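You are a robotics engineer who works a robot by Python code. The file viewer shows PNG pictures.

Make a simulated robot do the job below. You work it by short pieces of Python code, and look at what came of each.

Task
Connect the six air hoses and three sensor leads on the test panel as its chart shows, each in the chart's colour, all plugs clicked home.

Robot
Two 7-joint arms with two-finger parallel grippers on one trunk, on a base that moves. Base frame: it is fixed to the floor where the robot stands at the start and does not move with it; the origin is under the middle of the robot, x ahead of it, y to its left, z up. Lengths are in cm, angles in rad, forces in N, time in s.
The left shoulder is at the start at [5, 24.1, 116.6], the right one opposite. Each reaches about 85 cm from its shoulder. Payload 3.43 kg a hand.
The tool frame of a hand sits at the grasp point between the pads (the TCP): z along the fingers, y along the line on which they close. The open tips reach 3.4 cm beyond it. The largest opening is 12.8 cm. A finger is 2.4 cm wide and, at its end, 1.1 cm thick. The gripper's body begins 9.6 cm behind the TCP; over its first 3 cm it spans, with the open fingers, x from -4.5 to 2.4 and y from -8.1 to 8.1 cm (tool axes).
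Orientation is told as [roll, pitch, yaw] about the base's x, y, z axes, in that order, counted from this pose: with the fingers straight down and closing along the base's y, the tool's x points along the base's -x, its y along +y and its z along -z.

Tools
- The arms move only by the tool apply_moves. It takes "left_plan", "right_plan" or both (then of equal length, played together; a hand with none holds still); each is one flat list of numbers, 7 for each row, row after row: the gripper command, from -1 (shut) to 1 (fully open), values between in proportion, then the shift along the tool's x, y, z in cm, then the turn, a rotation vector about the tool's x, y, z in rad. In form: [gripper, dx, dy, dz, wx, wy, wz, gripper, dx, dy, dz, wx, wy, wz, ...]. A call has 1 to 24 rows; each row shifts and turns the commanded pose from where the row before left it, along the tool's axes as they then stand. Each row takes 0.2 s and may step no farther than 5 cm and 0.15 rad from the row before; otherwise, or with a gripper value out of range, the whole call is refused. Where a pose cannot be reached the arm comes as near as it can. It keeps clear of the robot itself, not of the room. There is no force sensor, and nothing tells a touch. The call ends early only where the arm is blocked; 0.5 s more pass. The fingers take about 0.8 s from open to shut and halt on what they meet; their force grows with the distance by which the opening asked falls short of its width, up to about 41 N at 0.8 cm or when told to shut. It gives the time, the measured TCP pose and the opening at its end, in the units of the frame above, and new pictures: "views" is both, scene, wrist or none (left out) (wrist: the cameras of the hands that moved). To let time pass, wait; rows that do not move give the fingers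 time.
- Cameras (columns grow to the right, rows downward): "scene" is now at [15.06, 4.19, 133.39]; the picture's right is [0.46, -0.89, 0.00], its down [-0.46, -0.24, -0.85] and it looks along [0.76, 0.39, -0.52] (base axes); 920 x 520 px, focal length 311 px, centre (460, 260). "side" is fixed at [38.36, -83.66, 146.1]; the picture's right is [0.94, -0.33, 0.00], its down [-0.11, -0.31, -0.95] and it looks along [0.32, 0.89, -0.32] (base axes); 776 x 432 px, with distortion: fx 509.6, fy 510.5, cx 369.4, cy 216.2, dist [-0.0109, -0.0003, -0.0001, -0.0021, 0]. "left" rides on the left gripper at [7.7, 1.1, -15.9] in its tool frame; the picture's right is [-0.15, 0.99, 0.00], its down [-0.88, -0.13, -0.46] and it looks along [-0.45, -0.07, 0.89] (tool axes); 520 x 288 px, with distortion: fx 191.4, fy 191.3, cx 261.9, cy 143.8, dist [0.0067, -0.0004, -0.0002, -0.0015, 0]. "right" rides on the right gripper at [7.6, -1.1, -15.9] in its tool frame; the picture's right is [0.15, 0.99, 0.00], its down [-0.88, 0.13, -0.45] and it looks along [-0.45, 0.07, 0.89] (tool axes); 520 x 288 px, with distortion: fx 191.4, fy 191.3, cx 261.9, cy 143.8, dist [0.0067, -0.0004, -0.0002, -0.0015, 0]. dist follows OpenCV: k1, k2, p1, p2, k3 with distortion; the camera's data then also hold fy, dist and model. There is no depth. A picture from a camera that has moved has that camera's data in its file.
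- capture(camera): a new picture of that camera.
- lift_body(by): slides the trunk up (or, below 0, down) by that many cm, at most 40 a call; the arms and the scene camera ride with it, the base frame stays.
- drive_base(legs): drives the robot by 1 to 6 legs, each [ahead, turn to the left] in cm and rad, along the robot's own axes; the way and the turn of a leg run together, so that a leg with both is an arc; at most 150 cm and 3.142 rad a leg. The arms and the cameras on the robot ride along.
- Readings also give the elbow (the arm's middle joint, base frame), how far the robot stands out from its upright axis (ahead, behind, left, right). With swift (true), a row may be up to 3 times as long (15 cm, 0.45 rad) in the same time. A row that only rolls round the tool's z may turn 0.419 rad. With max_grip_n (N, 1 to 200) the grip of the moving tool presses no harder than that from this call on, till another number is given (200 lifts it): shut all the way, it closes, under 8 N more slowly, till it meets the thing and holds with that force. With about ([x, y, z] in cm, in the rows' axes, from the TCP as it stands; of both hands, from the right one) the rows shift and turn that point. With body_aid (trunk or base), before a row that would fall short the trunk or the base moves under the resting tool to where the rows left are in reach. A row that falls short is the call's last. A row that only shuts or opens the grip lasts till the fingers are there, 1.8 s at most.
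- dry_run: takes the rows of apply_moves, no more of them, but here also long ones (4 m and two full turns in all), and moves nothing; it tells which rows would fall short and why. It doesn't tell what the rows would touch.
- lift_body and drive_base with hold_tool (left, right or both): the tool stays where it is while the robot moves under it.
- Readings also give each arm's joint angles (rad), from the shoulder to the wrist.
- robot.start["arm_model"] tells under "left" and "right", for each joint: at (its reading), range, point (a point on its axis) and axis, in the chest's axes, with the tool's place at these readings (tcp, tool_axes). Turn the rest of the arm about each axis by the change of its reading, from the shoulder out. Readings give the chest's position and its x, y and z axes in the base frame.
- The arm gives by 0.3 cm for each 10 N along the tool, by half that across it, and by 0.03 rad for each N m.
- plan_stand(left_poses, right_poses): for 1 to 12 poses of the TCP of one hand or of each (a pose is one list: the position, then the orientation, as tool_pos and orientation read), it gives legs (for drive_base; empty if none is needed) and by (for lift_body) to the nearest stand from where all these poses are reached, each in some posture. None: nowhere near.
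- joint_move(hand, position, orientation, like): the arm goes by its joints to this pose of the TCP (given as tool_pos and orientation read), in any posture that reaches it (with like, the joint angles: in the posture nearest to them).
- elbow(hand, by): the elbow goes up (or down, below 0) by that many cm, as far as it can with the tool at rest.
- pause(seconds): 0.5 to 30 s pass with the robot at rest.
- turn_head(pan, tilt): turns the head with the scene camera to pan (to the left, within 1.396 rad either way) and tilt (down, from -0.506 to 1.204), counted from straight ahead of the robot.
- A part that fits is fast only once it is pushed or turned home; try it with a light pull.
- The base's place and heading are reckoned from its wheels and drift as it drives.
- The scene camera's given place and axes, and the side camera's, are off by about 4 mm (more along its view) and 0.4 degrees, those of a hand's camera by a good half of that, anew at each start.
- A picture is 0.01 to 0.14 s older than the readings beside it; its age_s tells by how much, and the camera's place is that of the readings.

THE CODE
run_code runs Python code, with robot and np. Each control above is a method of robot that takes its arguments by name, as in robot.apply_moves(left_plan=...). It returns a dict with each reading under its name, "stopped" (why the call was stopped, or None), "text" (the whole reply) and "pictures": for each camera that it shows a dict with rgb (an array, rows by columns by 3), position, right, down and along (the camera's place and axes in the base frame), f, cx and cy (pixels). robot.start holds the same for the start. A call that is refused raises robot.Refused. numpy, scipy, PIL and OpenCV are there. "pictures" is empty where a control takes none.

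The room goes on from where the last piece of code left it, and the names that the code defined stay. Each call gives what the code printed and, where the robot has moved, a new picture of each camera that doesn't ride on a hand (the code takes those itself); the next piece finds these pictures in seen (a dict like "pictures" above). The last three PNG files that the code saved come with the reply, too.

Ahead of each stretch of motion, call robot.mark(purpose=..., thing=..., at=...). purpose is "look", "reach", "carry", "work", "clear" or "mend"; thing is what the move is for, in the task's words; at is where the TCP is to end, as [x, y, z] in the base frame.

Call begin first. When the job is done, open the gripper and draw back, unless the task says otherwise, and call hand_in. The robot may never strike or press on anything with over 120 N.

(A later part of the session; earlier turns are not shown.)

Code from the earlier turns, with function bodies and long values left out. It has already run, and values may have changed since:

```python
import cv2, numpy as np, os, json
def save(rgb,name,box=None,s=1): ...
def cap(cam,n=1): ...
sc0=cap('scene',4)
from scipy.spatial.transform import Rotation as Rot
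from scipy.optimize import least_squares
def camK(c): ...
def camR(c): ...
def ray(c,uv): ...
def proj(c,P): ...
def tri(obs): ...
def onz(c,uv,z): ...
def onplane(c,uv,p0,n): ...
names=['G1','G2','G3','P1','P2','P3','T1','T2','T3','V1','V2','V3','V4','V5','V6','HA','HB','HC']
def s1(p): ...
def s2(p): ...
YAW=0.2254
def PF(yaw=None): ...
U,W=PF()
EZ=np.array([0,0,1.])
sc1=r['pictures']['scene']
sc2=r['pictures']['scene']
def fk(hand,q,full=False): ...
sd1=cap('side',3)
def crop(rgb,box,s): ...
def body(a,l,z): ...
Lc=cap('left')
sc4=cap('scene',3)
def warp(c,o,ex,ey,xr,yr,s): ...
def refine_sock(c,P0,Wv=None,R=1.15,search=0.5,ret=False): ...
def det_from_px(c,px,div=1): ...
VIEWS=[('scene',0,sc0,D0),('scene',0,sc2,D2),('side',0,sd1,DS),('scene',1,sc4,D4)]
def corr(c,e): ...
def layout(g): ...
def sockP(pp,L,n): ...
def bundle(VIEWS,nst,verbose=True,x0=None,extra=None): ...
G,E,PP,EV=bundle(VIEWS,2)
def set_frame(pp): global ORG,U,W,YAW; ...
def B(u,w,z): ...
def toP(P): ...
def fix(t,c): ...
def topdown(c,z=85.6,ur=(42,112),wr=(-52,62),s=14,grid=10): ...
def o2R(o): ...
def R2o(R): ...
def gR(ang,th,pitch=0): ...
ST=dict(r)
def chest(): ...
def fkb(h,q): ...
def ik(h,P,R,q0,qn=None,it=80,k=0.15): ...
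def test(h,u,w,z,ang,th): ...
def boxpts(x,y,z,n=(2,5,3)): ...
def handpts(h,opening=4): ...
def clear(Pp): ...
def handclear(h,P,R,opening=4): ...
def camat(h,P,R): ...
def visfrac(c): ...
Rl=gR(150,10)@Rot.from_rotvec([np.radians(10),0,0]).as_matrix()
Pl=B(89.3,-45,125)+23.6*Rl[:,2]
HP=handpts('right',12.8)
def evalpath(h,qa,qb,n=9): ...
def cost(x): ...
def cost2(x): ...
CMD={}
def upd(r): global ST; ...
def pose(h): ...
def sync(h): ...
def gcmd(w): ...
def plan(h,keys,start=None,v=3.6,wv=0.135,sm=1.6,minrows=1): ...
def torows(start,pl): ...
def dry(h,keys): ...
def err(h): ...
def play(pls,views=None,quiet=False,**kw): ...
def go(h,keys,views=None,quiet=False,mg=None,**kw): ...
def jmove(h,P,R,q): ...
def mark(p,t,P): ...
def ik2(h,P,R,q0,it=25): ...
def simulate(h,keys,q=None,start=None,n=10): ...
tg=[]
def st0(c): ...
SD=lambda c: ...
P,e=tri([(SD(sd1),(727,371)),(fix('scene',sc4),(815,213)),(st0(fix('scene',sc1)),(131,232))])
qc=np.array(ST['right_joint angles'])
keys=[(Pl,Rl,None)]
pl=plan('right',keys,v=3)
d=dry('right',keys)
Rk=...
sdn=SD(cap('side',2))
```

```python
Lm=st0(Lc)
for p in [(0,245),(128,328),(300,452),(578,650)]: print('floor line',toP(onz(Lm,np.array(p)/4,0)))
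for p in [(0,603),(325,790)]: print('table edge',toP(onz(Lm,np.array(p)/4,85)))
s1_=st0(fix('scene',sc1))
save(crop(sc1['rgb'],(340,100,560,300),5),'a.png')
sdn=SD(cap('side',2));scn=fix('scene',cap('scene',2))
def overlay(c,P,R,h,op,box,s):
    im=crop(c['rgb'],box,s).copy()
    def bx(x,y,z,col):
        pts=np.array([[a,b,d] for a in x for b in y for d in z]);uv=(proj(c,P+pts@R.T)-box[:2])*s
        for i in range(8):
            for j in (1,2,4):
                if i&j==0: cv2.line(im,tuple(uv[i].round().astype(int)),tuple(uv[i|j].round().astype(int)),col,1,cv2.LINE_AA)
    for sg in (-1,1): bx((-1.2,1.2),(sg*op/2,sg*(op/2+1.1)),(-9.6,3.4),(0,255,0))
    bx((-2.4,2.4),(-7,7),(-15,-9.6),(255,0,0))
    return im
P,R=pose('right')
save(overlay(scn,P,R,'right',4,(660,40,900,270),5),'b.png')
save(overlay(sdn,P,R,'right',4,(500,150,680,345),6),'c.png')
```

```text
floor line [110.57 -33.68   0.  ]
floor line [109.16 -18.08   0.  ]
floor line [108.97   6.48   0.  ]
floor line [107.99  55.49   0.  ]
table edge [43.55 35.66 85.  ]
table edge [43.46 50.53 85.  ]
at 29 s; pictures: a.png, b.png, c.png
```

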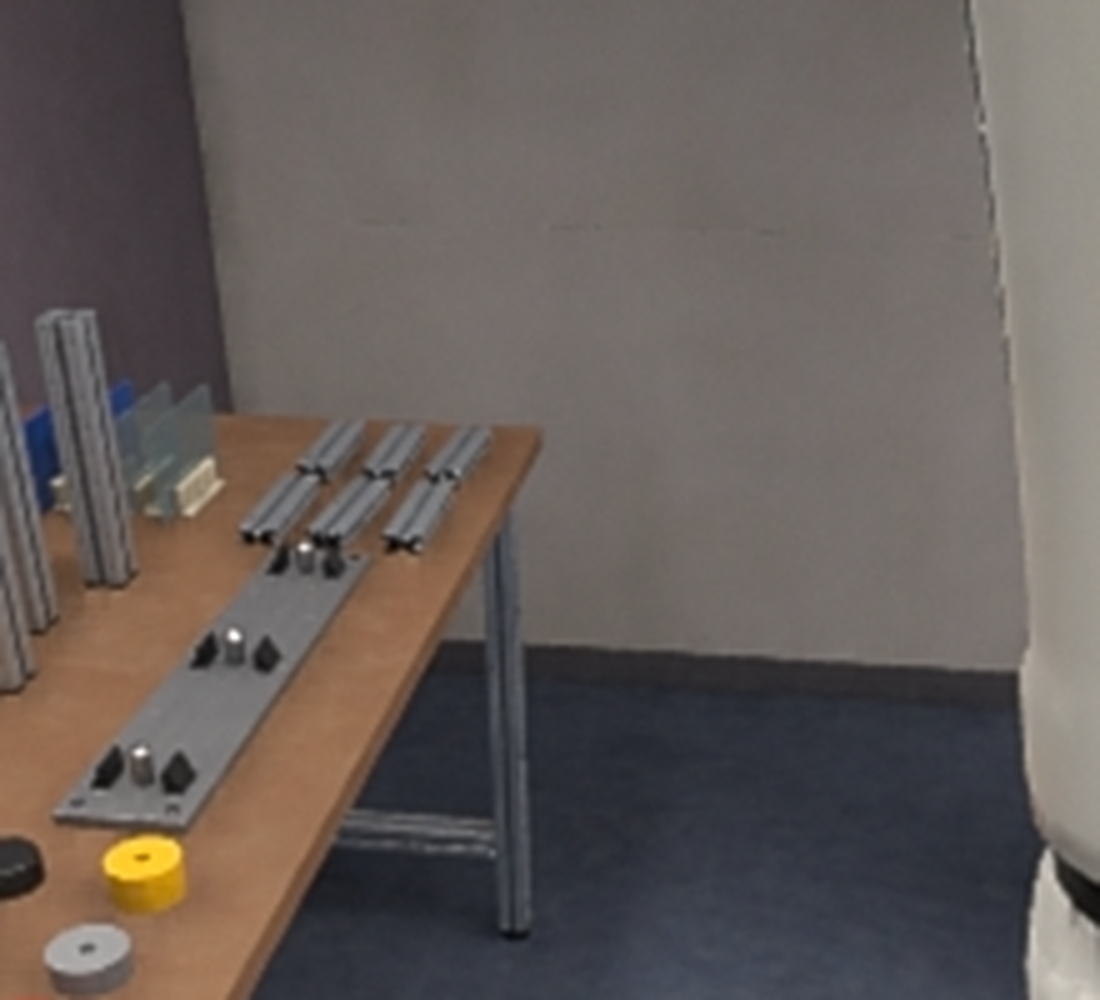

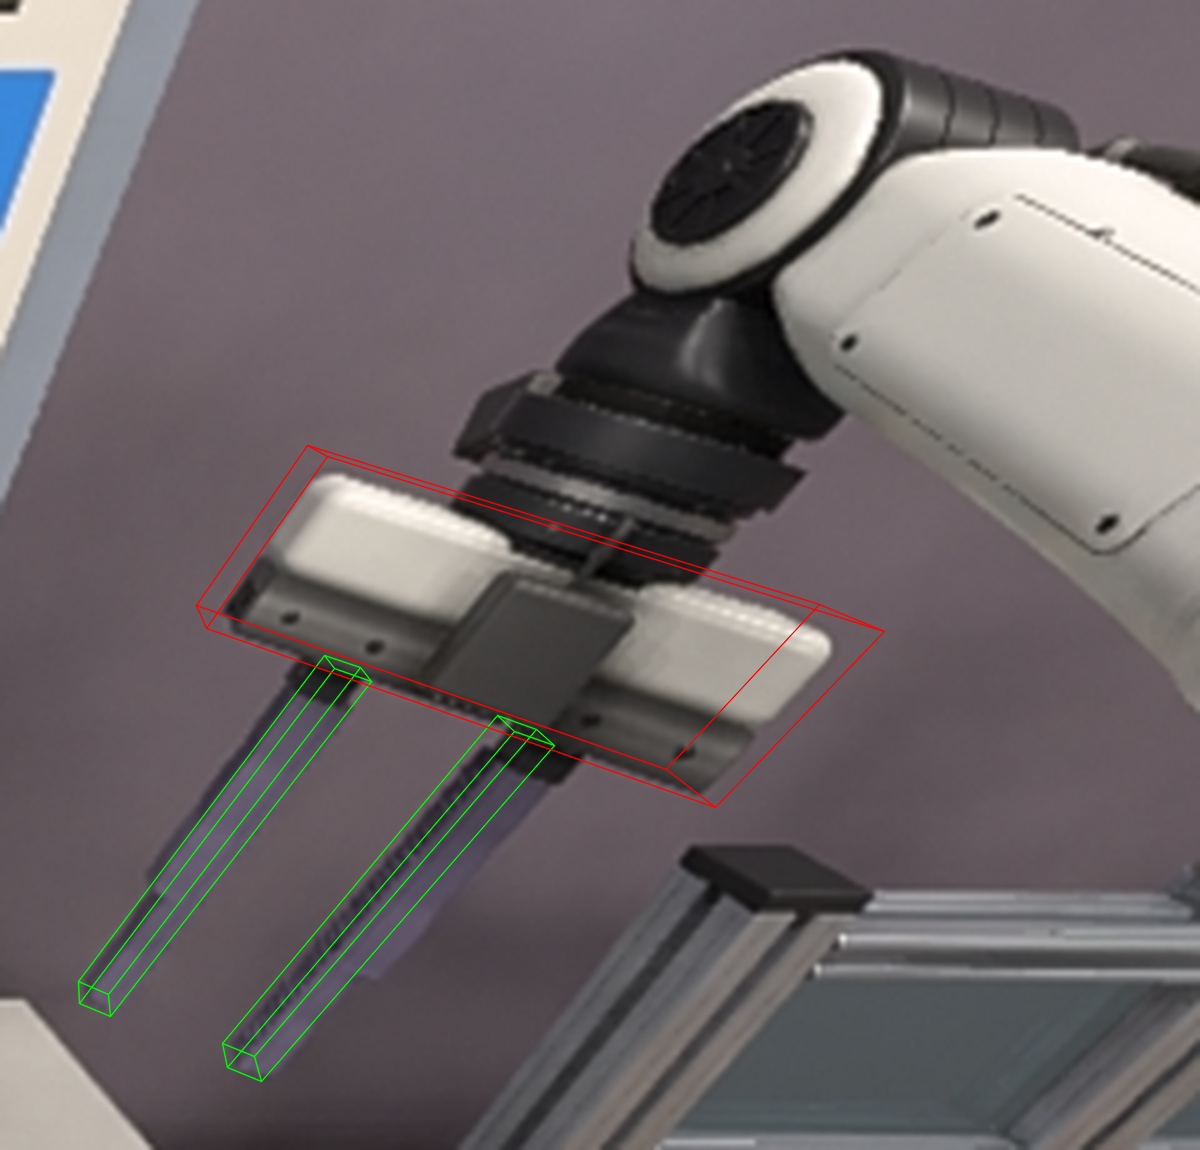

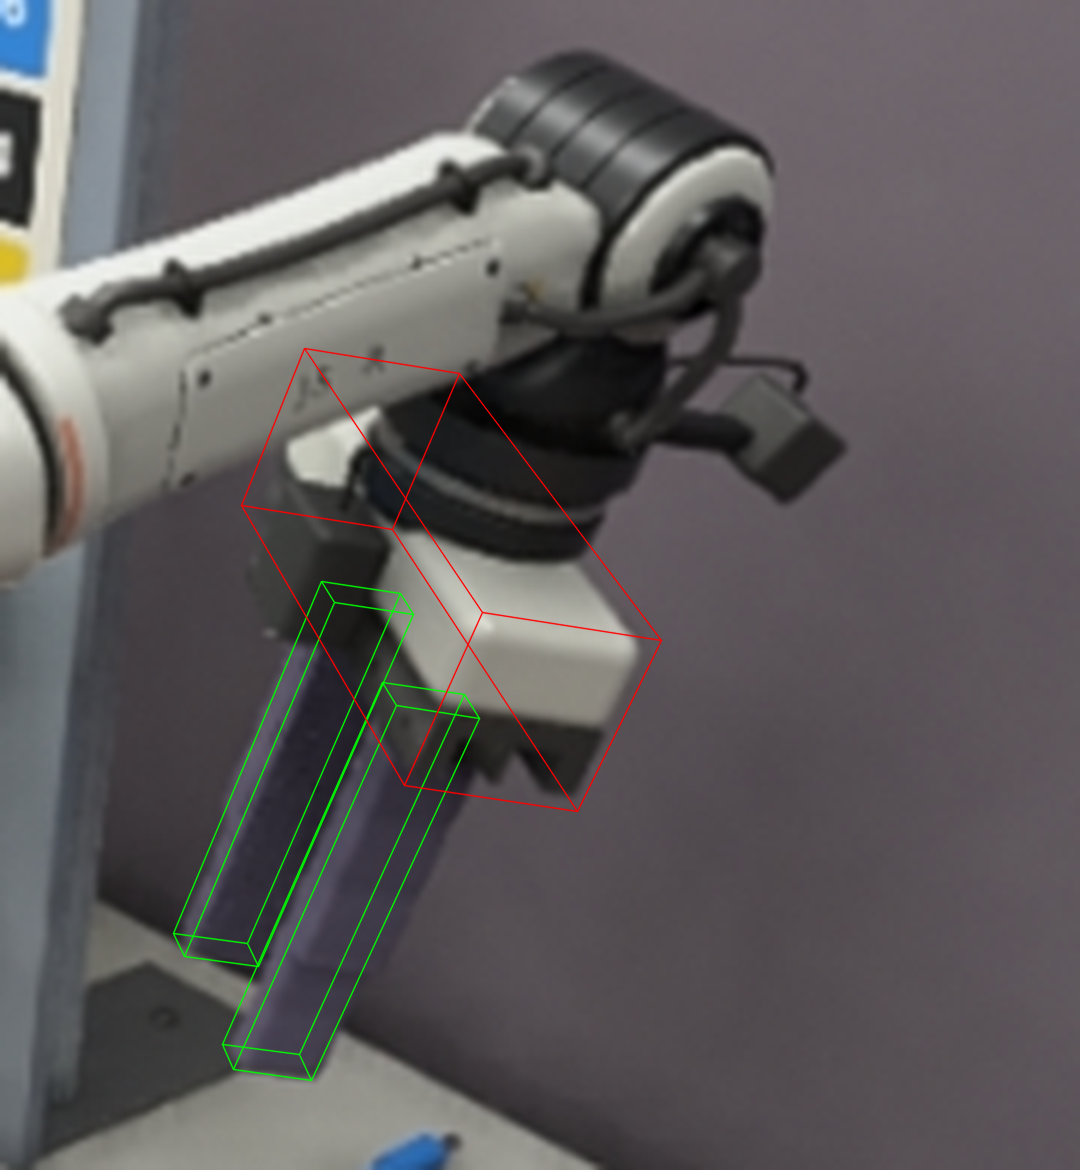

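```python
c0_=st0(fix('scene',sc0));c2_=st0(fix('scene',sc2));c4_=fix('scene',sc4);cs_=SD(sd1)
P,e=tri([(c0_,(440+1058/4,220+173/4)),(c4_,(1330/2,478/2)),(cs_,(470+1457/8,270+824/8)),(s1_,(85/2,648/2))]);print('BR corner',toP(P),e)
P,e=tri([(c0_,(200+55/5,200+775/5)),(cs_,(170+40/6,190+378/6)),(c2_,(954/2,551/2))]);print('FL corner',toP(P),e)
fl=[toP(onz(s1_,(340+a/5,100+b/5),0)) for a,b in [(430,672),(1020,712)]];print(fl)
o,v=ray(s1_,(340+228/5,100+400/5));o=toP(o);v=np.array([v@U,v@W,v[2]]);t=(fl[0][1]-1-o[1])/v[1];print('corner',o+t*v)
def tdp(c,u,w,z=85.65,h=4,s=50):
    im=warp(c,B(u,w,z),-W,-U,(-h,h),(-h,h),s).copy()
    for k in range(-h,h+1):
        x=int((k+h)*s);cv2.line(im,(x,0),(x,8),(255,0,0),1);cv2.line(im,(0,x),(8,x),(255,0,0),1)
    cv2.drawMarker(im,(h*s,h*s),(255,0,0),cv2.MARKER_CROSS,10,1)
    return im
save(np.vstack([np.hstack([tdp(c,u,w) for c in (c4_,c0_,c2_,cs_)]) for u,w in [(52.5,5),(56,7.5),(70.5,2),(64.5,25)]]),'a.png')
```

```text
BR corner [109.5  -49.51  84.86] [array([-0.2, -0.1]), array([-0.5,  0.1]), array([-0.3,  0.4]), array([ 0.5, -0.8])]
FL corner [45.75 60.77 84.77] [array([-0.6,  0.2]), array([ 0.1, -0. ]), array([0.3, 0.1])]
[array([  78.08, -270.12,    0.  ]), array([ -32.14, -268.66,    0.  ])]
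corner [ 111.88 -271.12   51.04]
at 29 s; pictures: a.png
```

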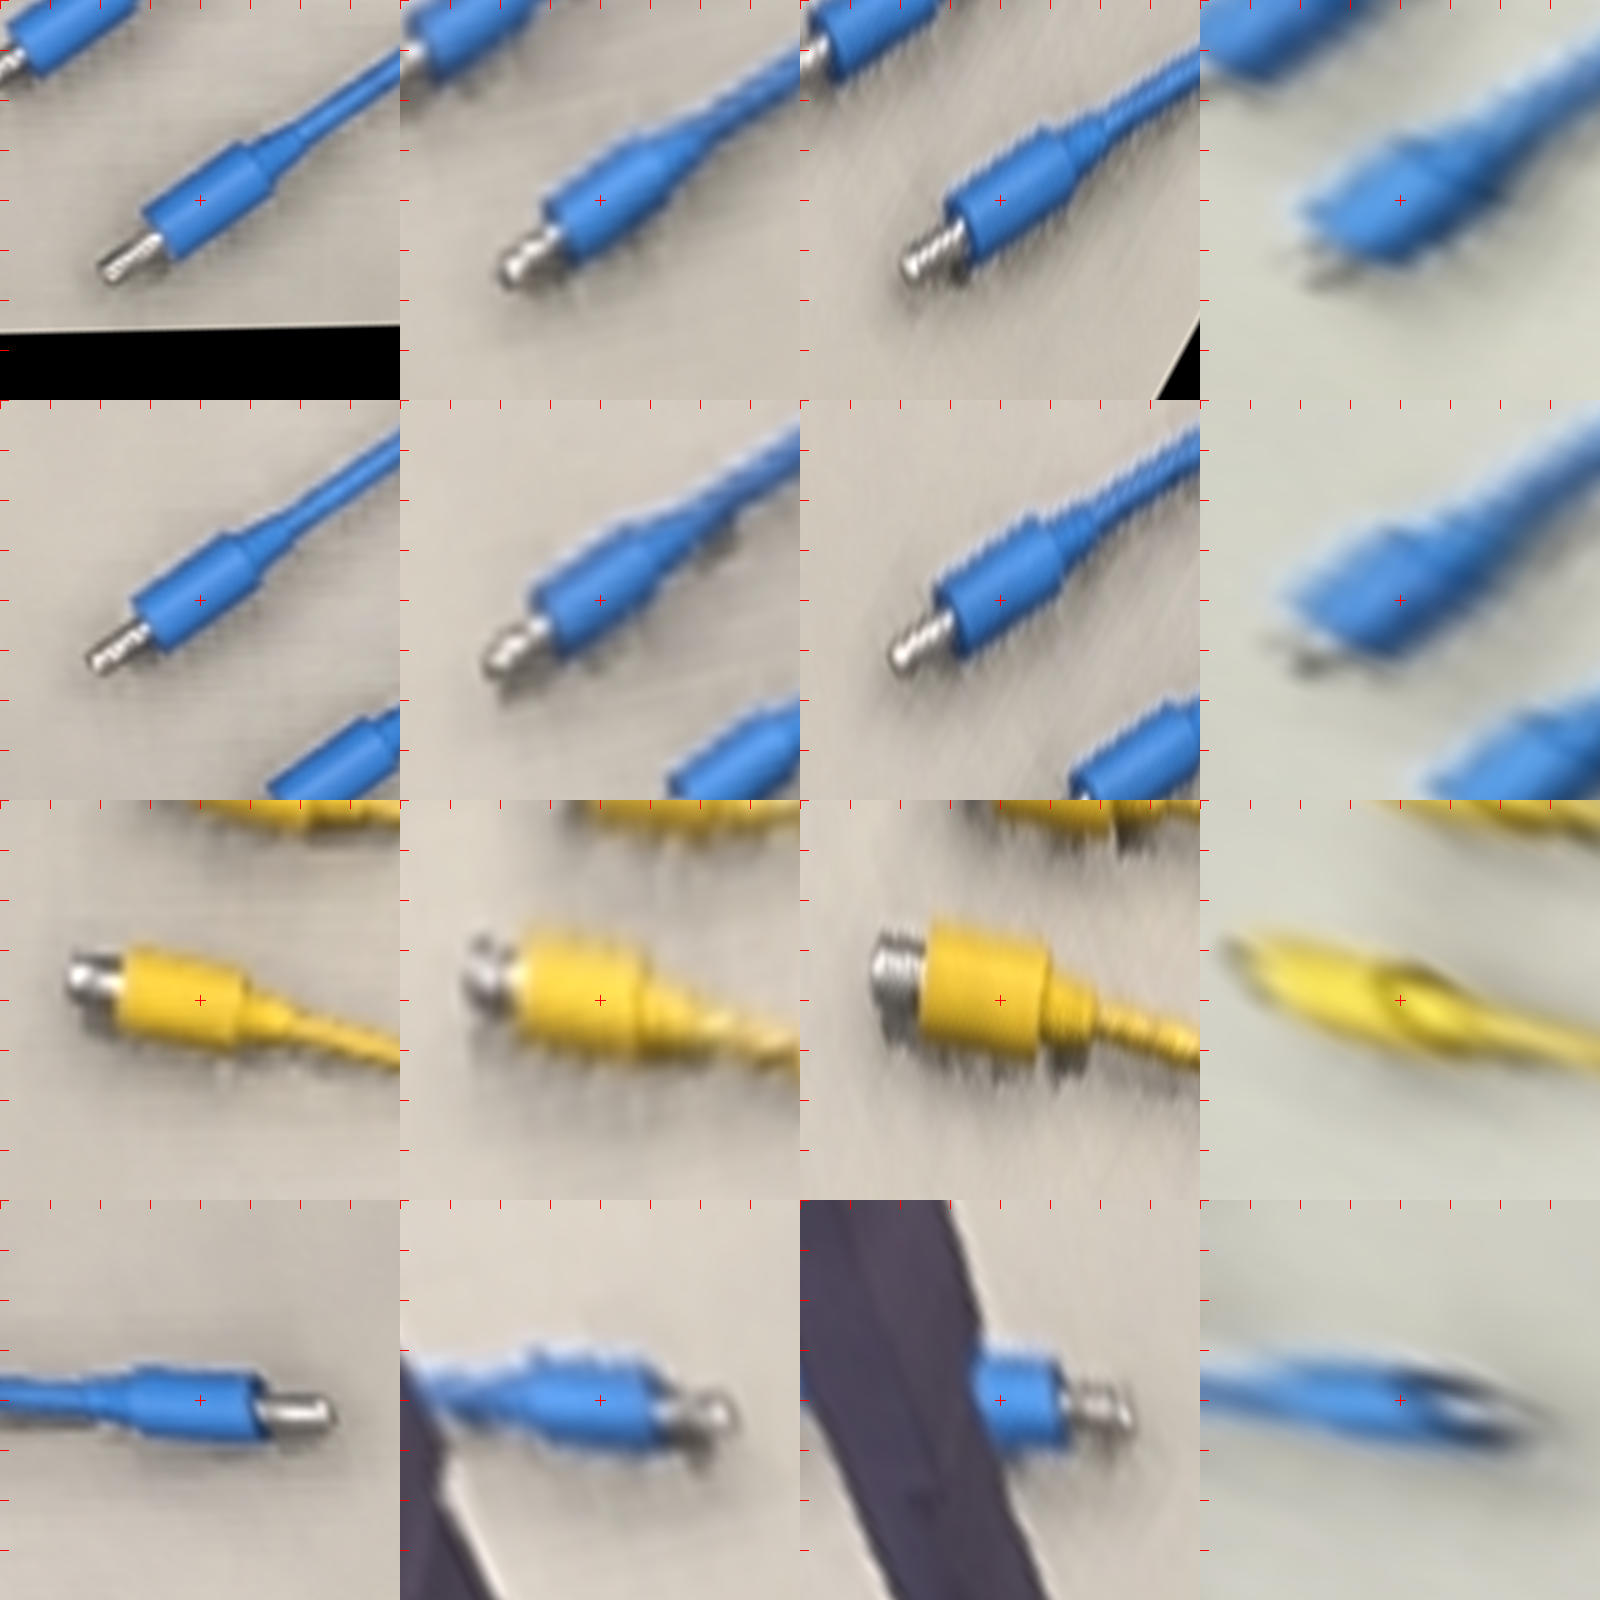

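```python
def handpts(h,opening=4):
    cy=1.1 if h=='left' else -1.1;o=opening/2
    return np.vstack([boxpts((-1.2,1.2),(-o-1.1,o+1.1),(0.2,3.4),(2,2,2)),boxpts((-1.2,1.2),(-o-1.9,o+1.9),(-9.6,0.2),(2,2,11)),
      boxpts((-2.4,2.4),(-max(6.45,o+1.8),max(6.45,o+1.8)),(-14.7,-9.6),(3,9,4)),boxpts((-4.5,-2.4),(-1.9,1.9),(-14.5,-9.6),(2,2,3)),
      boxpts((6.3,11),(cy-2,cy+2),(-20,-15.3),(2,2,2)),np.array([[4.5*np.cos(a),4.5*np.sin(a),z] for a in np.arange(10)*np.pi/5 for z in (-15,-17,-20,-24,-28)])])
OBS=[((91.6,93.1),(-27.4,38.3),(80,141)),((93,96.1),(-25.9,-22.7),(80,141)),((86.5,92),(-23.6,34.6),(102,110.5)),((86.5,92),(1.3,31.8),(89.5,97.7)),((86.5,92),(-22,-5),(89.5,97.7)),((111.3,200),(-300,300),(0,300)),((92,99),(-130,-63),(70,102))]
def stand(ub,wb,hh,z=116.7):
    a=hh+YAW;return dict(ST,**{'chest position':B(ub,wb,z).tolist(),'chest axes':[[np.cos(a),np.sin(a),0],[-np.sin(a),np.cos(a),0],[0,0,1]]})
def armclear(h,q):
    _,_,pts,_=fkb(h,q);seg=np.vstack([np.linspace(pts[1],pts[3],8),np.linspace(pts[3],pts[5],12)])
    return clear(toP(seg)).min()-5
FL=Rot.from_rotvec([0,0,np.pi]).as_matrix()
out=[]
tipP=np.array([102.55,-15.2])
for ang in (72,76,80,84,88,92):
    for th in (50,55,60,65,68,72):
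      for roll in (0,10,20):
        R=gR(ang,th)@FL@Rot.from_rotvec([0,0,np.radians(roll)]).as_matrix()
        hp=handpts('right',3.2);P=B(*tipP,86)-3.4*R[:,2]
        low=(P+hp[:8]@R.T)[:,2].min();P=P+EZ*(85.15-low)
        Q=toP(P+hp@R.T);foot=Q[(Q[:,1]<-20.2)][:,2].min()-85.7
        out.append((min(clear(Q).min(),foot),clear(Q).min(),foot,ang,th,roll,*toP(P-23.6*R[:,2])))
out.sort(reverse=True)
for a in out[:16]: print(np.array(a))
```

```text
[  1.07   1.07   1.13  92.    68.    20.   103.42 -40.22  97.17]
[  0.93   0.93   1.25  92.    68.    10.   103.42 -40.22  96.79]
[  0.88   0.88   1.5   92.    65.    10.   103.4  -39.66  98.06]
[  0.85   0.85   1.38  92.    65.    20.   103.4  -39.66  98.42]
[  0.78   0.78   1.26  92.    68.     0.   103.42 -40.22  96.38]
[  0.78   1.27   0.78  92.    72.    20.   103.45 -40.86  95.44]
[  0.76   0.76   0.78  88.    72.    20.   101.65 -40.86  95.44]
[  0.75   0.75   1.79  92.    60.    20.   103.37 -38.57 100.43]
[  0.52   0.52   1.91  92.    60.    10.   103.37 -38.57 100.08]
[  0.51   1.21   0.51  92.    72.    10.   103.45 -40.86  95.06]
[  0.48   0.48   1.63  92.    65.     0.   103.4  -39.66  97.65]
[  0.45   0.45   2.3   92.    55.    10.   103.32 -37.3  101.99]
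[  0.39   0.39   0.51  88.    72.    10.   101.65 -40.86  95.06]
[  0.35   0.35   2.03  92.    60.     0.   103.37 -38.57  99.69]
[  0.33   1.21   0.33  92.    72.     0.   103.45 -40.86  94.63]
[  0.33   0.69   0.33  88.    72.     0.   101.65 -40.86  94.63]
at 29 s; pictures: none, as the robot has not moved
```

```python
def seg(a,b,n):
    rv=Rot.from_matrix(a[1].T@b[1]).as_rotvec()
    return [(a[0]+(b[0]-a[0])*t,a[1]@Rot.from_rotvec(rv*t).as_matrix()) for t in np.linspace(0,1,n)]
def wr(u,w,z,R): return (B(u,w,z)+23.6*R[:,2],R)
ST0=dict(ST);c0,Rc0=chest()
# carry pose, given in the body's axes
Rcar=gR(12.8-10,0);Pcar=c0+Rc0@np.array([33,-29,19.])+23.6*Rcar[:,2]
mid=wr(76,-38,129,gR(85,5))
keys=[(*mid,None),(Pcar,Rcar,None)]
qcar,mm,em=simulate('right',keys);print('carry',qcar,mm,em,toP(Pcar))
pl=plan('right',keys);print(len(pl),min(handclear('right',p,R,4) for p,R,g in pl))
qL=np.array(ST['left_joint angles'])
def drive_sim(legs,u,w,h):
    out=[]
    for a,t in legs:
        for i in range(12):
            u+=a/12*np.cos(h+t/24);w+=a/12*np.sin(h+t/24);h+=t/12;out.append((u,w,h))
    return out
legs=[[-15,0.9],[-12.3,0],[0,-1.1],[18.3,0],[0,0.98]]
tr=drive_sim(legs,25,1.45,.2226);print(np.array(tr[-1]))
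cl=[]
for s_ in tr:
    ST=stand(*s_);cl.append([handclear('left',*fkb('left',qL)[:2],12.8),handclear('right',*fkb('right',qcar)[:2],4),armclear('right',qcar)])
print(np.min(cl,0))
ST=stand(*tr[-1])
st=fkb('right',qcar)[:2];print('start',toP(st[0]))
k1=wr(78,-46,122,gR(-20,-5));k2=wr(92,-50,106,gR(-95,-48));k3=wr(100,-48,100,gR(-96,-63));k4=wr(103.4,-39.3,98,gR(-88,-65))
q=qcar;a=st
for k in (k1,k2,k3,k4):
    q,mm,em=simulate('right',[k],q,a);print(q,'%.2f %.2f'%(mm,em),'clear %.1f'%min(handclear('right',p,R,3.2) for p,R in seg(a,k,12)),'arm %.1f'%armclear('right',q),toP(k[0]+3.4*k[1][:,2]),toP(fkb('right',q)[2][3]));a=k
ST=ST0
dry('right',keys);
```

```text
carry [ 2.61  1.11 -2.1   2.09  2.15 -1.74  1.08] 0.20025802794131442 5.4920261576134646e-14 [ 63.58 -19.41 112.38]
21 7.797706288108469
[ 26.62 -18.26   1.  ]
[14.78 12.9  10.94]
start [ 68.82  -6.04 112.1 ]
[ 1.46  2.57 -1.39  2.07  1.78 -1.69  0.83] 0.00 5.17 clear 9.9 arm 16.4 [ 75.79 -45.2   95.1 ] [ 51.93 -57.84 119.78]
[ 1.7   2.18 -1.93  1.39  2.42 -1.16  1.58] 0.02 0.00 clear 1.6 arm 8.6 [ 93.75 -30.01  87.93] [ 63.36 -54.74 113.89]
[ 2.54  2.03 -2.39  0.87  2.34 -1.37  1.49] 0.18 0.00 clear -0.1 arm 6.3 [102.51 -24.07  87.74] [ 70.46 -47.22 105.61]
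[ 2.97  2.08 -2.57  0.77  2.05 -1.48  1.51] 0.00 5.12 clear 0.4 arm 4.2 [102.55 -14.84  86.59] [ 72.43 -42.54 102.42]
dry right every row is in reach
at 29 s; pictures: scene, side
```

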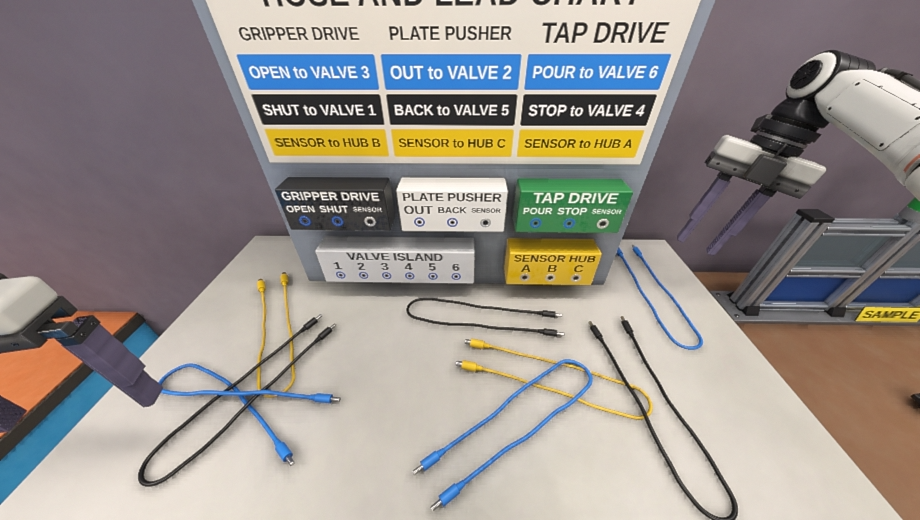

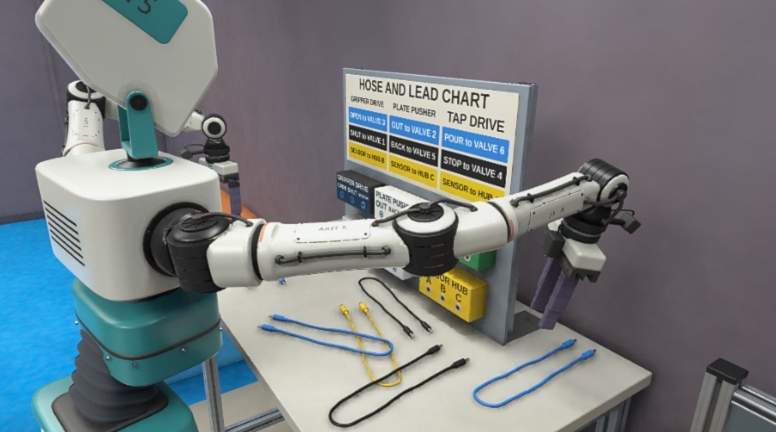

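```python
sdn=SD(cap('side',1));save(crop(sdn['rgb'],(20,250,280,432),5),'a.png')
c0,Rc0=chest()
for px in [(150,387),(185,378),(218,358),(222,345),(190,400),(195,425)]:
    print(px,[ (Rc0.T@(onplane(sdn,px,c0+Rc0[:,1]*l,Rc0[:,1])-c0)+[0,0,c0[2]]).round(1) for l in (-15,-10,-5)])
for s_ in [(26,-22,.8),(26.5,-24,.7),(26,-20,.9),(26.5,-27,.7)]:
    ST=stand(*s_);st=fkb('right',qcar)[:2];print(s_,'start',toP(st[0]),'%.1f'%handclear('right',*st,4))
    k1=wr(84,-46,122,gR(-25,-5));k2=wr(97,-52,104,gR(-95,-55));k3=wr(102,-48,99,gR(-90,-65));k4=wr(103.4,-39.3,98,gR(-88,-65))
    q=qcar;a=st
    for k in (k1,k2,k3,k4):
        q,mm,em=simulate('right',[k],q,a);print(q,'%.2f %.2f'%(mm,em),'clear %.1f'%min(handclear('right',p,R,3.2) for p,R in seg(a,k,12)),'arm %.1f'%armclear('right',q),toP(k[0]+3.4*k[1][:,2]),toP(fkb('right',q)[2][3]));a=k
ST=ST0
```

```text
(150, 387) [array([ -2.8, -15. ,  93.3]), array([ -1.2, -10. ,  89.7]), array([ 0.4, -5. , 86. ])]
(185, 378) [array([  2.9, -15. ,  92. ]), array([  5. , -10. ,  88.3]), array([ 7. , -5. , 84.5])]
(218, 358) [array([  9.2, -15. ,  92.9]), array([ 11.6, -10. ,  89.2]), array([14.1, -5. , 85.5])]
(222, 345) [array([ 10.2, -15. ,  95. ]), array([ 12.7, -10. ,  91.5]), array([15.3, -5. , 88. ])]
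(190, 400) [array([  3.3, -15. ,  87.3]), array([  5.3, -10. ,  83.3]), array([ 7.4, -5. , 79.2])]
(195, 425) [array([  3.5, -15. ,  81.8]), array([  5.6, -10. ,  77.4]), array([ 7.7, -5. , 73. ])]
(26, -22, 0.8) start [ 69.8  -18.53 112.1 ] 13.5
[ 1.63  1.99 -1.43  1.88  1.69 -1.8   1.15] 0.00 1.74 clear 8.3 arm 15.1 [ 81.87 -45.01  95.1 ] [ 60.05 -63.29 116.33]
[ 1.57  1.6  -2.05  1.07  2.86 -1.09  1.37] 0.00 0.99 clear 3.2 arm 6.0 [ 98.93 -29.97  88.51] [ 69.64 -56.21 115.78]
[ 0.56  1.16 -0.5   0.61  2.45 -1.4   1.4 ] 0.00 5.62 clear 1.6 arm 4.3 [102.   -23.53  87.59] [ 72.83 -48.57 106.31]
[ 0.76  0.99 -0.58  0.56  2.29 -1.34  1.45] 0.44 0.00 clear 0.4 arm 2.9 [102.55 -14.84  86.59] [ 74.4  -43.22 104.97]
(26.5, -24, 0.7) start [ 70.42 -24.92 112.1 ] 13.8
[ 2.15  1.8  -1.87  1.88  1.62 -1.89  1.26] 0.04 0.00 clear 9.8 arm 15.1 [ 81.87 -45.01  95.1 ] [ 62.53 -65.21 113.35]
[ 1.5   1.44 -1.95  1.09  2.86 -1.02  1.43] 0.00 0.19 clear 3.2 arm 5.6 [ 98.93 -29.97  88.51] [ 70.02 -58.69 115.5 ]
[ 0.82  1.03 -0.76  0.59  2.42 -1.35  1.43] 0.00 0.00 clear 1.6 arm 4.3 [102.   -23.53  87.59] [ 72.87 -50.33 106.12]
[ 0.99  0.82 -0.83  0.42  2.32 -1.32  1.43] 0.38 0.00 clear 0.4 arm 2.9 [102.55 -14.84  86.59] [ 74.6  -43.36 105.68]
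(26, -20, 0.9) start [ 69.23 -12.17 112.1 ] 13.9
[ 1.34  2.23 -1.32  1.87  1.8  -1.63  1.  ] 0.00 3.48 clear 7.3 arm 15.1 [ 81.87 -45.01  95.1 ] [ 57.54 -60.28 121.25]
[ 1.92  1.82 -2.24  1.05  2.69 -1.2   1.42] 0.18 0.00 clear 3.2 arm 6.2 [ 98.93 -29.97  88.51] [ 68.51 -54.16 113.41]
[ 2.97  2.04 -2.57  0.69  2.02 -1.56  1.48] 0.00 9.53 clear 1.6 arm 3.7 [102.   -23.53  87.59] [ 69.59 -49.03 103.44]
[ 2.97  2.12 -2.57  0.82  1.93 -1.45  1.6 ] 0.00 16.06 clear 0.4 arm 7.2 [102.55 -14.84  86.59] [ 68.59 -48.67 101.5 ]
(26.5, -27, 0.7) start [ 70.42 -27.92 112.1 ] 14.9
[ 2.27  1.74 -2.01  1.9   1.64 -1.87  1.35] 0.10 0.00 clear 10.7 arm 15.1 [ 81.87 -45.01  95.1 ] [ 64.19 -67.13 113.87]
[ 1.48  1.4  -1.92  1.14  2.84 -0.96  1.48] 0.02 0.00 clear 3.2 arm 5.2 [ 98.93 -29.97  88.51] [ 70.62 -60.92 115.38]
[ 0.84  1.01 -0.79  0.64  2.42 -1.28  1.47] 0.04 0.00 clear 1.6 arm 4.3 [102.   -23.53  87.59] [ 73.09 -52.58 105.96]
[ 1.03  0.77 -0.86  0.4   2.32 -1.28  1.44] 0.37 0.00 clear 0.4 arm 2.9 [102.55 -14.84  86.59] [ 74.82 -44.61 105.74]
at 29 s; pictures: a.png
```

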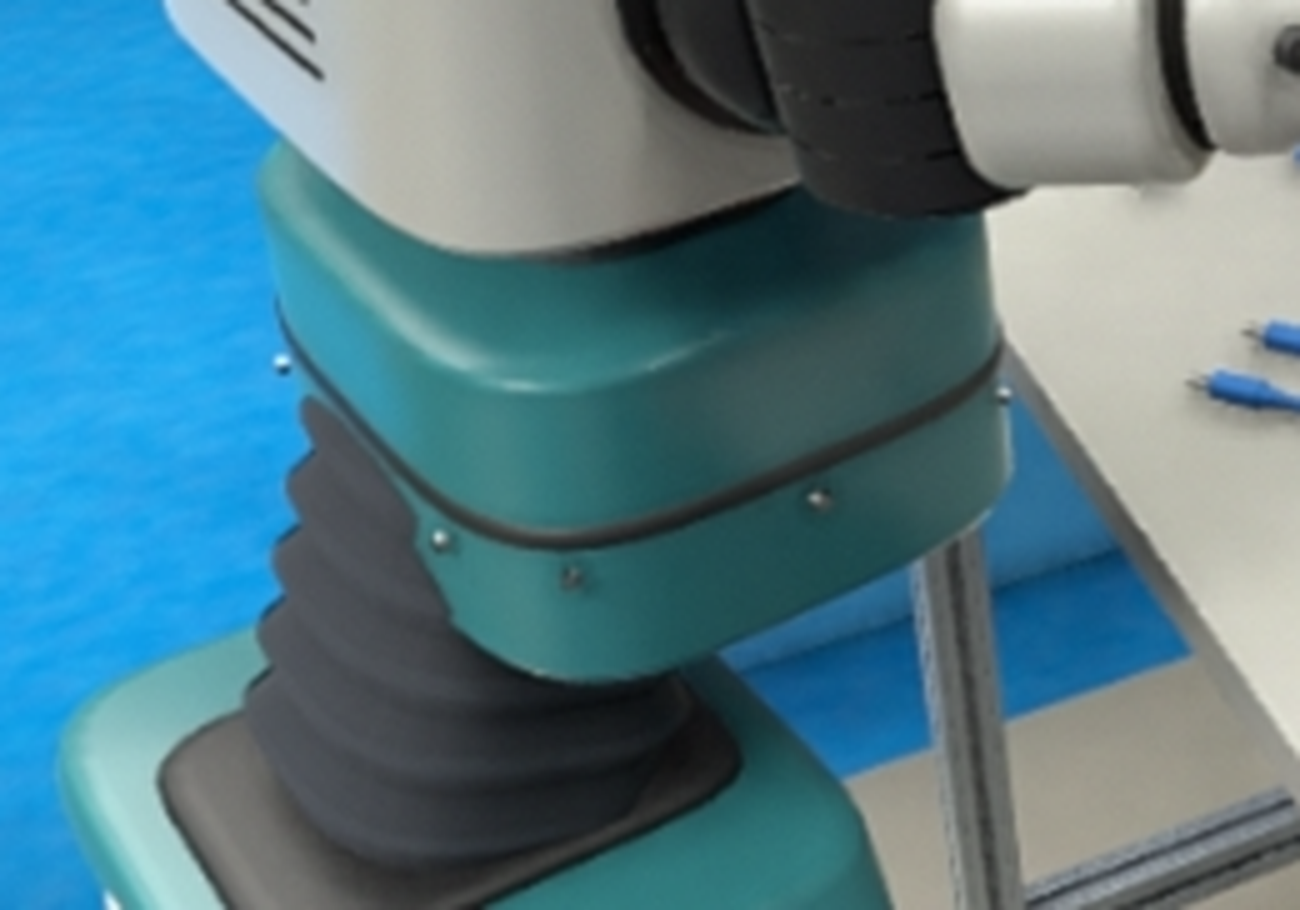

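```python
keys=[(*mid,None),(Pcar,Rcar,gcmd(3.2))]
mark('reach','third sensor lead',B(102.5,-18,88))
go('right',keys,v=4.4,wv=.145)
r=robot.turn_head(pan=-0.45,tilt=0.85);upd(r)
r=robot.drive_base(legs=[[-15,0.9],[-18.2,0],[0,-1.12]]);upd(r)
print(toP(chest()[0]),r['robot x, y, heading'],r['stands out'])
sc5=r['pictures']['scene']
```

```text
right t=33.8 tcp [ 63.58 -19.45 112.45] err [ 0.01 -0.04  0.07] [ 2. -1.  3.] w 3.3 q [ 2.08  1.15 -1.47  2.08  2.06 -1.95  1.21] chest z 116.76
[  5.15 -23.87 116.82] [11.17, -22.44, 0.214] [46.1, 28.0, 57.2, 58.0]
at 42 s; pictures: scene, side
```

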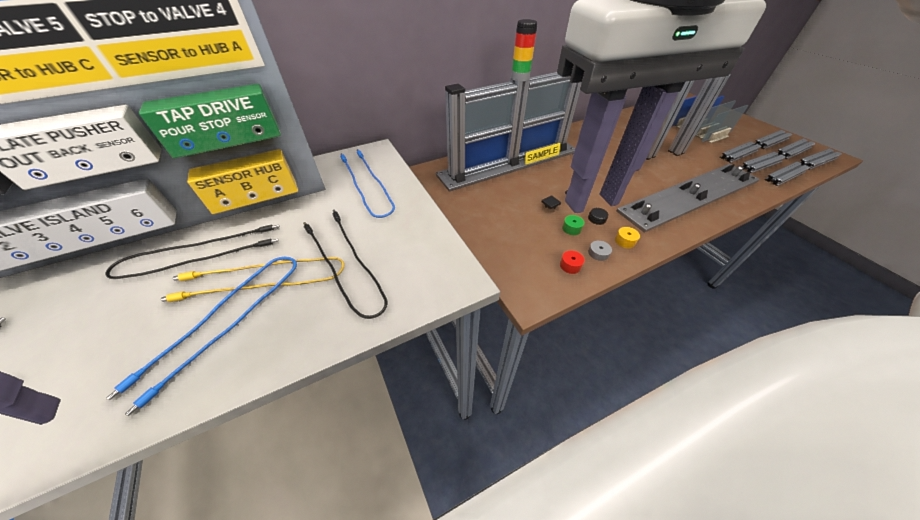

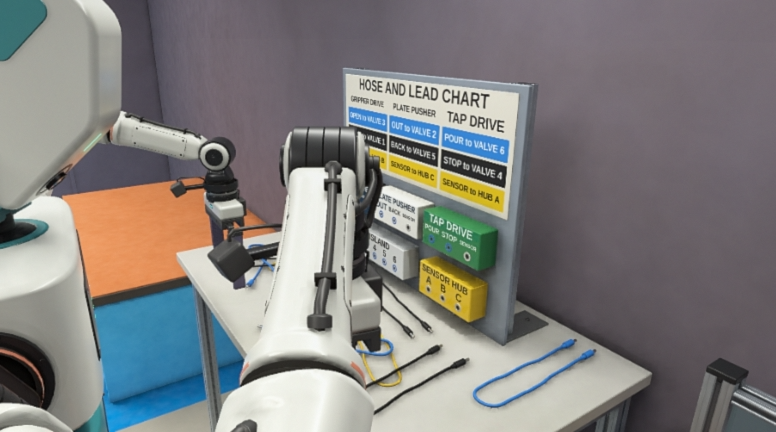

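```python
GN=np.array([5.7,20,4.6,11,5,-19,91.5,104.0]);LAY=layout(G)
PCUR=PP[1].copy()
def localise(c,pp,ns,px=None,verbose=True):
    c=fix('scene',c);pp=np.array(pp)
    def fit(D,pp):
        f=lambda p:(np.atleast_2d(proj(c,[sockP(p,LAY,n) for n in D]))-np.array(list(D.values()))).ravel()
        o=least_squares(f,pp,loss='soft_l1',f_scale=.2);return o.x,f(o.x)
    if px: pp,_=fit({n:np.array(p,float) for n,p in px.items()},pp)
    for s in (.5,.25):
        D={n:refine_sock(c,sockP(pp,LAY,n),PF(pp[2])[1],search=s)[0] for n in ns}
        pp,res=fit(D,pp)
    if verbose: print('panel',pp.round(4).tolist(),'res',np.abs(res).reshape(-1,2).max(1).round(2))
    return pp,D
pp,D5=localise(sc5,PCUR,['P1','P2','P3','T1','T2','T3','V3','V4','V5','V6','HA','HB','HC'],{'P1':(38,174),'T3':(258,130),'V3':(54,245),'HC':(278,188)})
set_frame(pp)
def where():
    c,Rc_=chest();return np.r_[toP(c),np.arctan2(Rc_[1,0],Rc_[0,0])-YAW]
print(where().round(3).tolist())
```

```text
panel [83.2, 25.2756, 0.2416] res [0.34 0.27 0.26 0.13 0.19 0.2  0.09 0.02 0.03 0.13 0.21 0.23 0.17]
[5.189, -23.789, 116.82, -0.025]
at 42 s; pictures: none, as the robot has not moved
```

```python
r=robot.drive_base(legs=[[21.5,0.03],[0,0.70]]);upd(r)
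sc6=r['pictures']['scene'];print(where(),r['robot x, y, heading'])
save(sc6['rgb'],'a.png',None,2)
```

```text
STOPPED: stopped in leg 2: the robot was blocked (the scanner: something stands in the base's way); the commanded pose is now the measured one
[ 27.04 -24.12 116.76   0.65] [32.8, -18.01, 0.89]
at 49 s; pictures: scene, side, a.png
```

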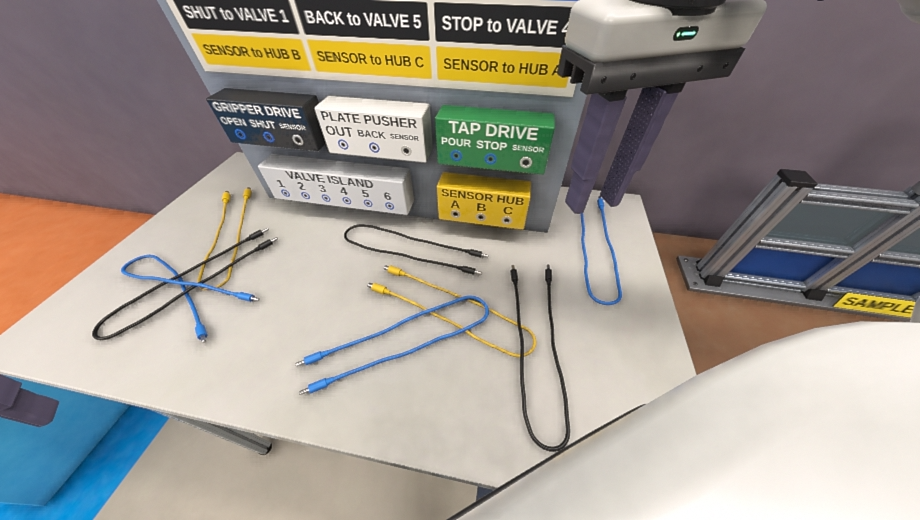

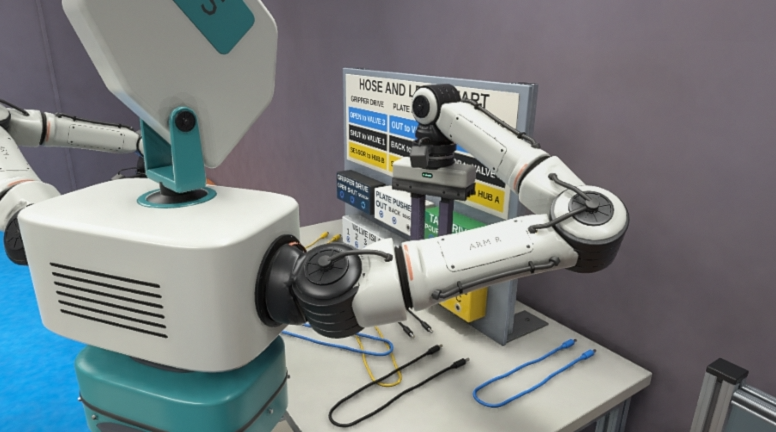

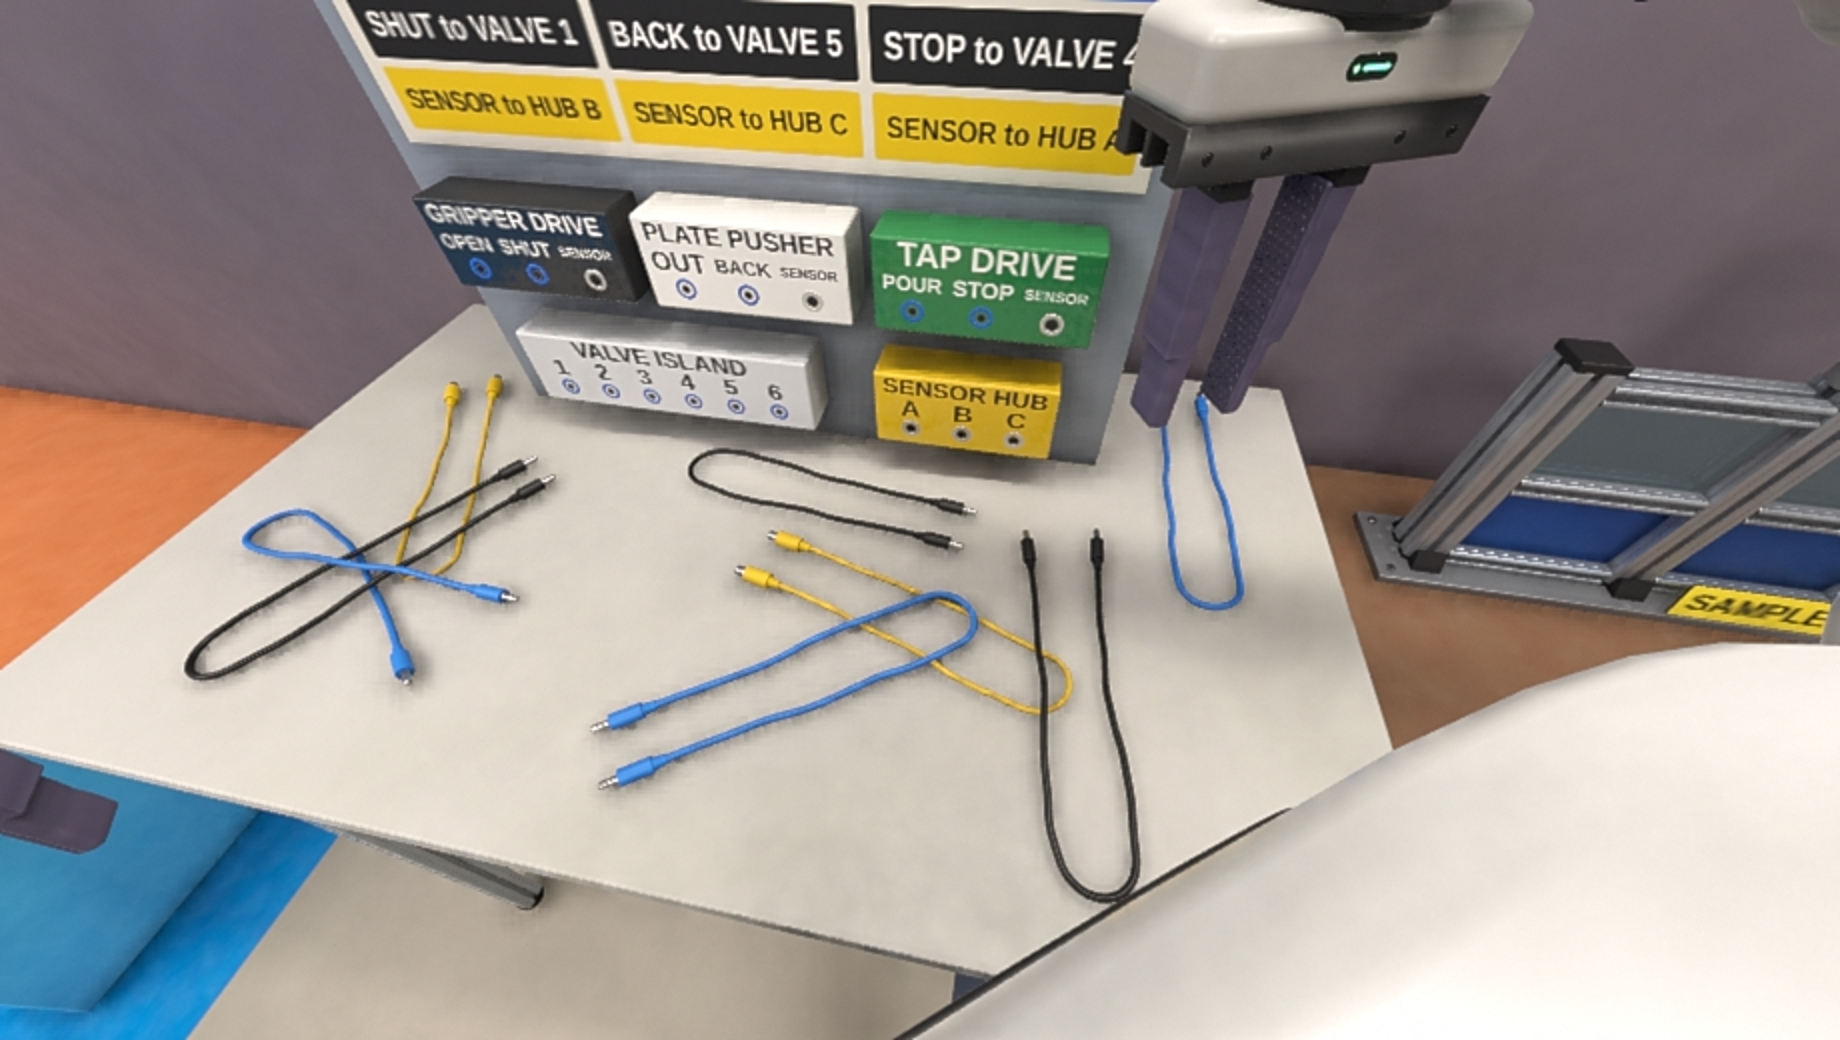

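```python
sc6=cap('scene',2)
pp6,D6=localise(sc6,pp,names,{'G1':(240,134),'T3':(525.5,162),'V1':(285,193),'HC':(506.5,220)})
VIEWS+= [('scene',2,sc5,D5),('scene',3,sc6,D6)]
def rebundle(pps):
    global G,E,PP,EV,LAY
    x0=np.r_[G,E.ravel(),np.ravel(pps),np.zeros(6*len(VIEWS))]
    G,E,PP,EV=bundle(VIEWS,len(pps),x0=x0);LAY=layout(G)
rebundle([PP[0],PP[1],pp,pp6]);set_frame(PP[3])
sync('left');sync('right');print(where(),toP(pose('right')[0]))
```

```text
panel [83.0865, 25.634, 0.2487] res [0.13 0.03 0.08 0.2  0.2  0.08 0.11 0.1  0.1  0.09 0.01 0.07 0.03 0.08 0.04 0.12 0.15 0.18]
layout [  5.71  20.03   4.61  11.01   5.01 -19.03  91.57 104.11] sd [0.03 0.1  0.02 0.06 0.03 0.1  0.39 0.36]
cam err
 [[ 0.2  -0.23 -0.03  3.08 -1.35  3.  ]
 [-0.03  0.24  0.06 -3.74 -0.76 -2.21]
 [-0.   -0.    0.   -0.    0.   -0.  ]
 [-0.    0.    0.    0.    0.    0.  ]]
panel [[82.9889, 24.4397, 0.2278], [82.8209, 25.8281, 0.2486], [83.2652, 25.3485, 0.2437], [83.0709, 25.6029, 0.2492]] sd [0.4051, 0.268, 0.0031, 0.3132, 0.2322, 0.0032, 0.4233, 0.3564, 0.0034, 0.3223, 0.2863, 0.003]
rms px [0.07, 0.09, 0.07, 0.06, 0.07, 0.06]
[ 26.86 -24.01 116.76   0.64] [ 70.59 -27.4  112.46]
at 49 s; pictures: none, as the robot has not moved
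```

```python
mark('reach','third sensor lead',B(102.5,-18,88))
r=robot.lift_body(by=-6);upd(r);sync('left');sync('right');print(where(),toP(pose('right')[0]),toP(pose('left')[0]))
k1=wr(88,-47,120,gR(-35,-8));k2=wr(97.5,-53.5,107,gR(-95,-52));k3=wr(102.5,-49.5,100.8,gR(-89.5,-64));k4=wr(103.4,-39.3,98,gR(-88,-65))
q=None;a=CMD['right']
for k in (k1,k2,k3,k4):
    q,mm,em=simulate('right',[k],q,a);print(q,'%.2f %.2f'%(mm,em),'clear %.1f'%min(handclear('right',p,R,3.2) for p,R in seg(a,k,12)),'arm %.1f'%armclear('right',q),toP(k[0]+3.4*k[1][:,2]),toP(fkb('right',q)[2][3]));a=k
keys=[(*k1,None),(*k2,None),(*k3,None,2.5)]
pl=plan('right',keys);print(len(pl),[round(handclear('right',p,R,3.2),1) for p,R,g in pl])
dry('right',keys+[(*k4,None)]);
```

```text
[ 26.84 -23.8  110.65   0.64] [ 70.73 -27.45 106.47] [37.73 30.77 94.03]
[ 2.35  1.59 -2.05  1.65  1.73 -1.91  1.37] 0.07 0.00 clear 8.3 arm 14.9 [ 84.92 -44.84  93.26] [ 65.01 -64.12 110.88]
[ 1.85  1.42 -2.05  1.1   2.62 -1.16  1.69] 0.17 0.00 clear 5.3 arm 5.1 [ 99.35 -32.3   90.38] [ 68.62 -60.59 111.56]
[ 1.09  1.09 -1.02  0.68  2.48 -1.37  1.56] 0.19 0.00 clear 2.4 arm 3.8 [102.29 -25.23  88.96] [ 72.81 -52.95 104.22]
[ 1.12  0.86 -0.99  0.59  2.38 -1.28  1.58] 0.41 0.00 clear 0.4 arm 2.9 [102.55 -14.84  86.59] [ 74.48 -46.43 102.24]
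23 [np.float64(12.3), np.float64(11.1), np.float64(9.9), np.float64(8.9), np.float64(8.3), np.float64(9.0), np.float64(9.6), np.float64(11.0), np.float64(11.8), np.float64(12.0), np.float64(12.0), np.float64(11.2), np.float64(10.0), np.float64(9.0), np.float64(8.3), np.float64(8.0), np.float64(6.7), np.float64(5.6), np.float64(5.1), np.float64(3.7), np.float64(2.7), np.float64(2.9), np.float64(2.4)]
dry right every row is in reach
at 51 s; pictures: scene, side
```

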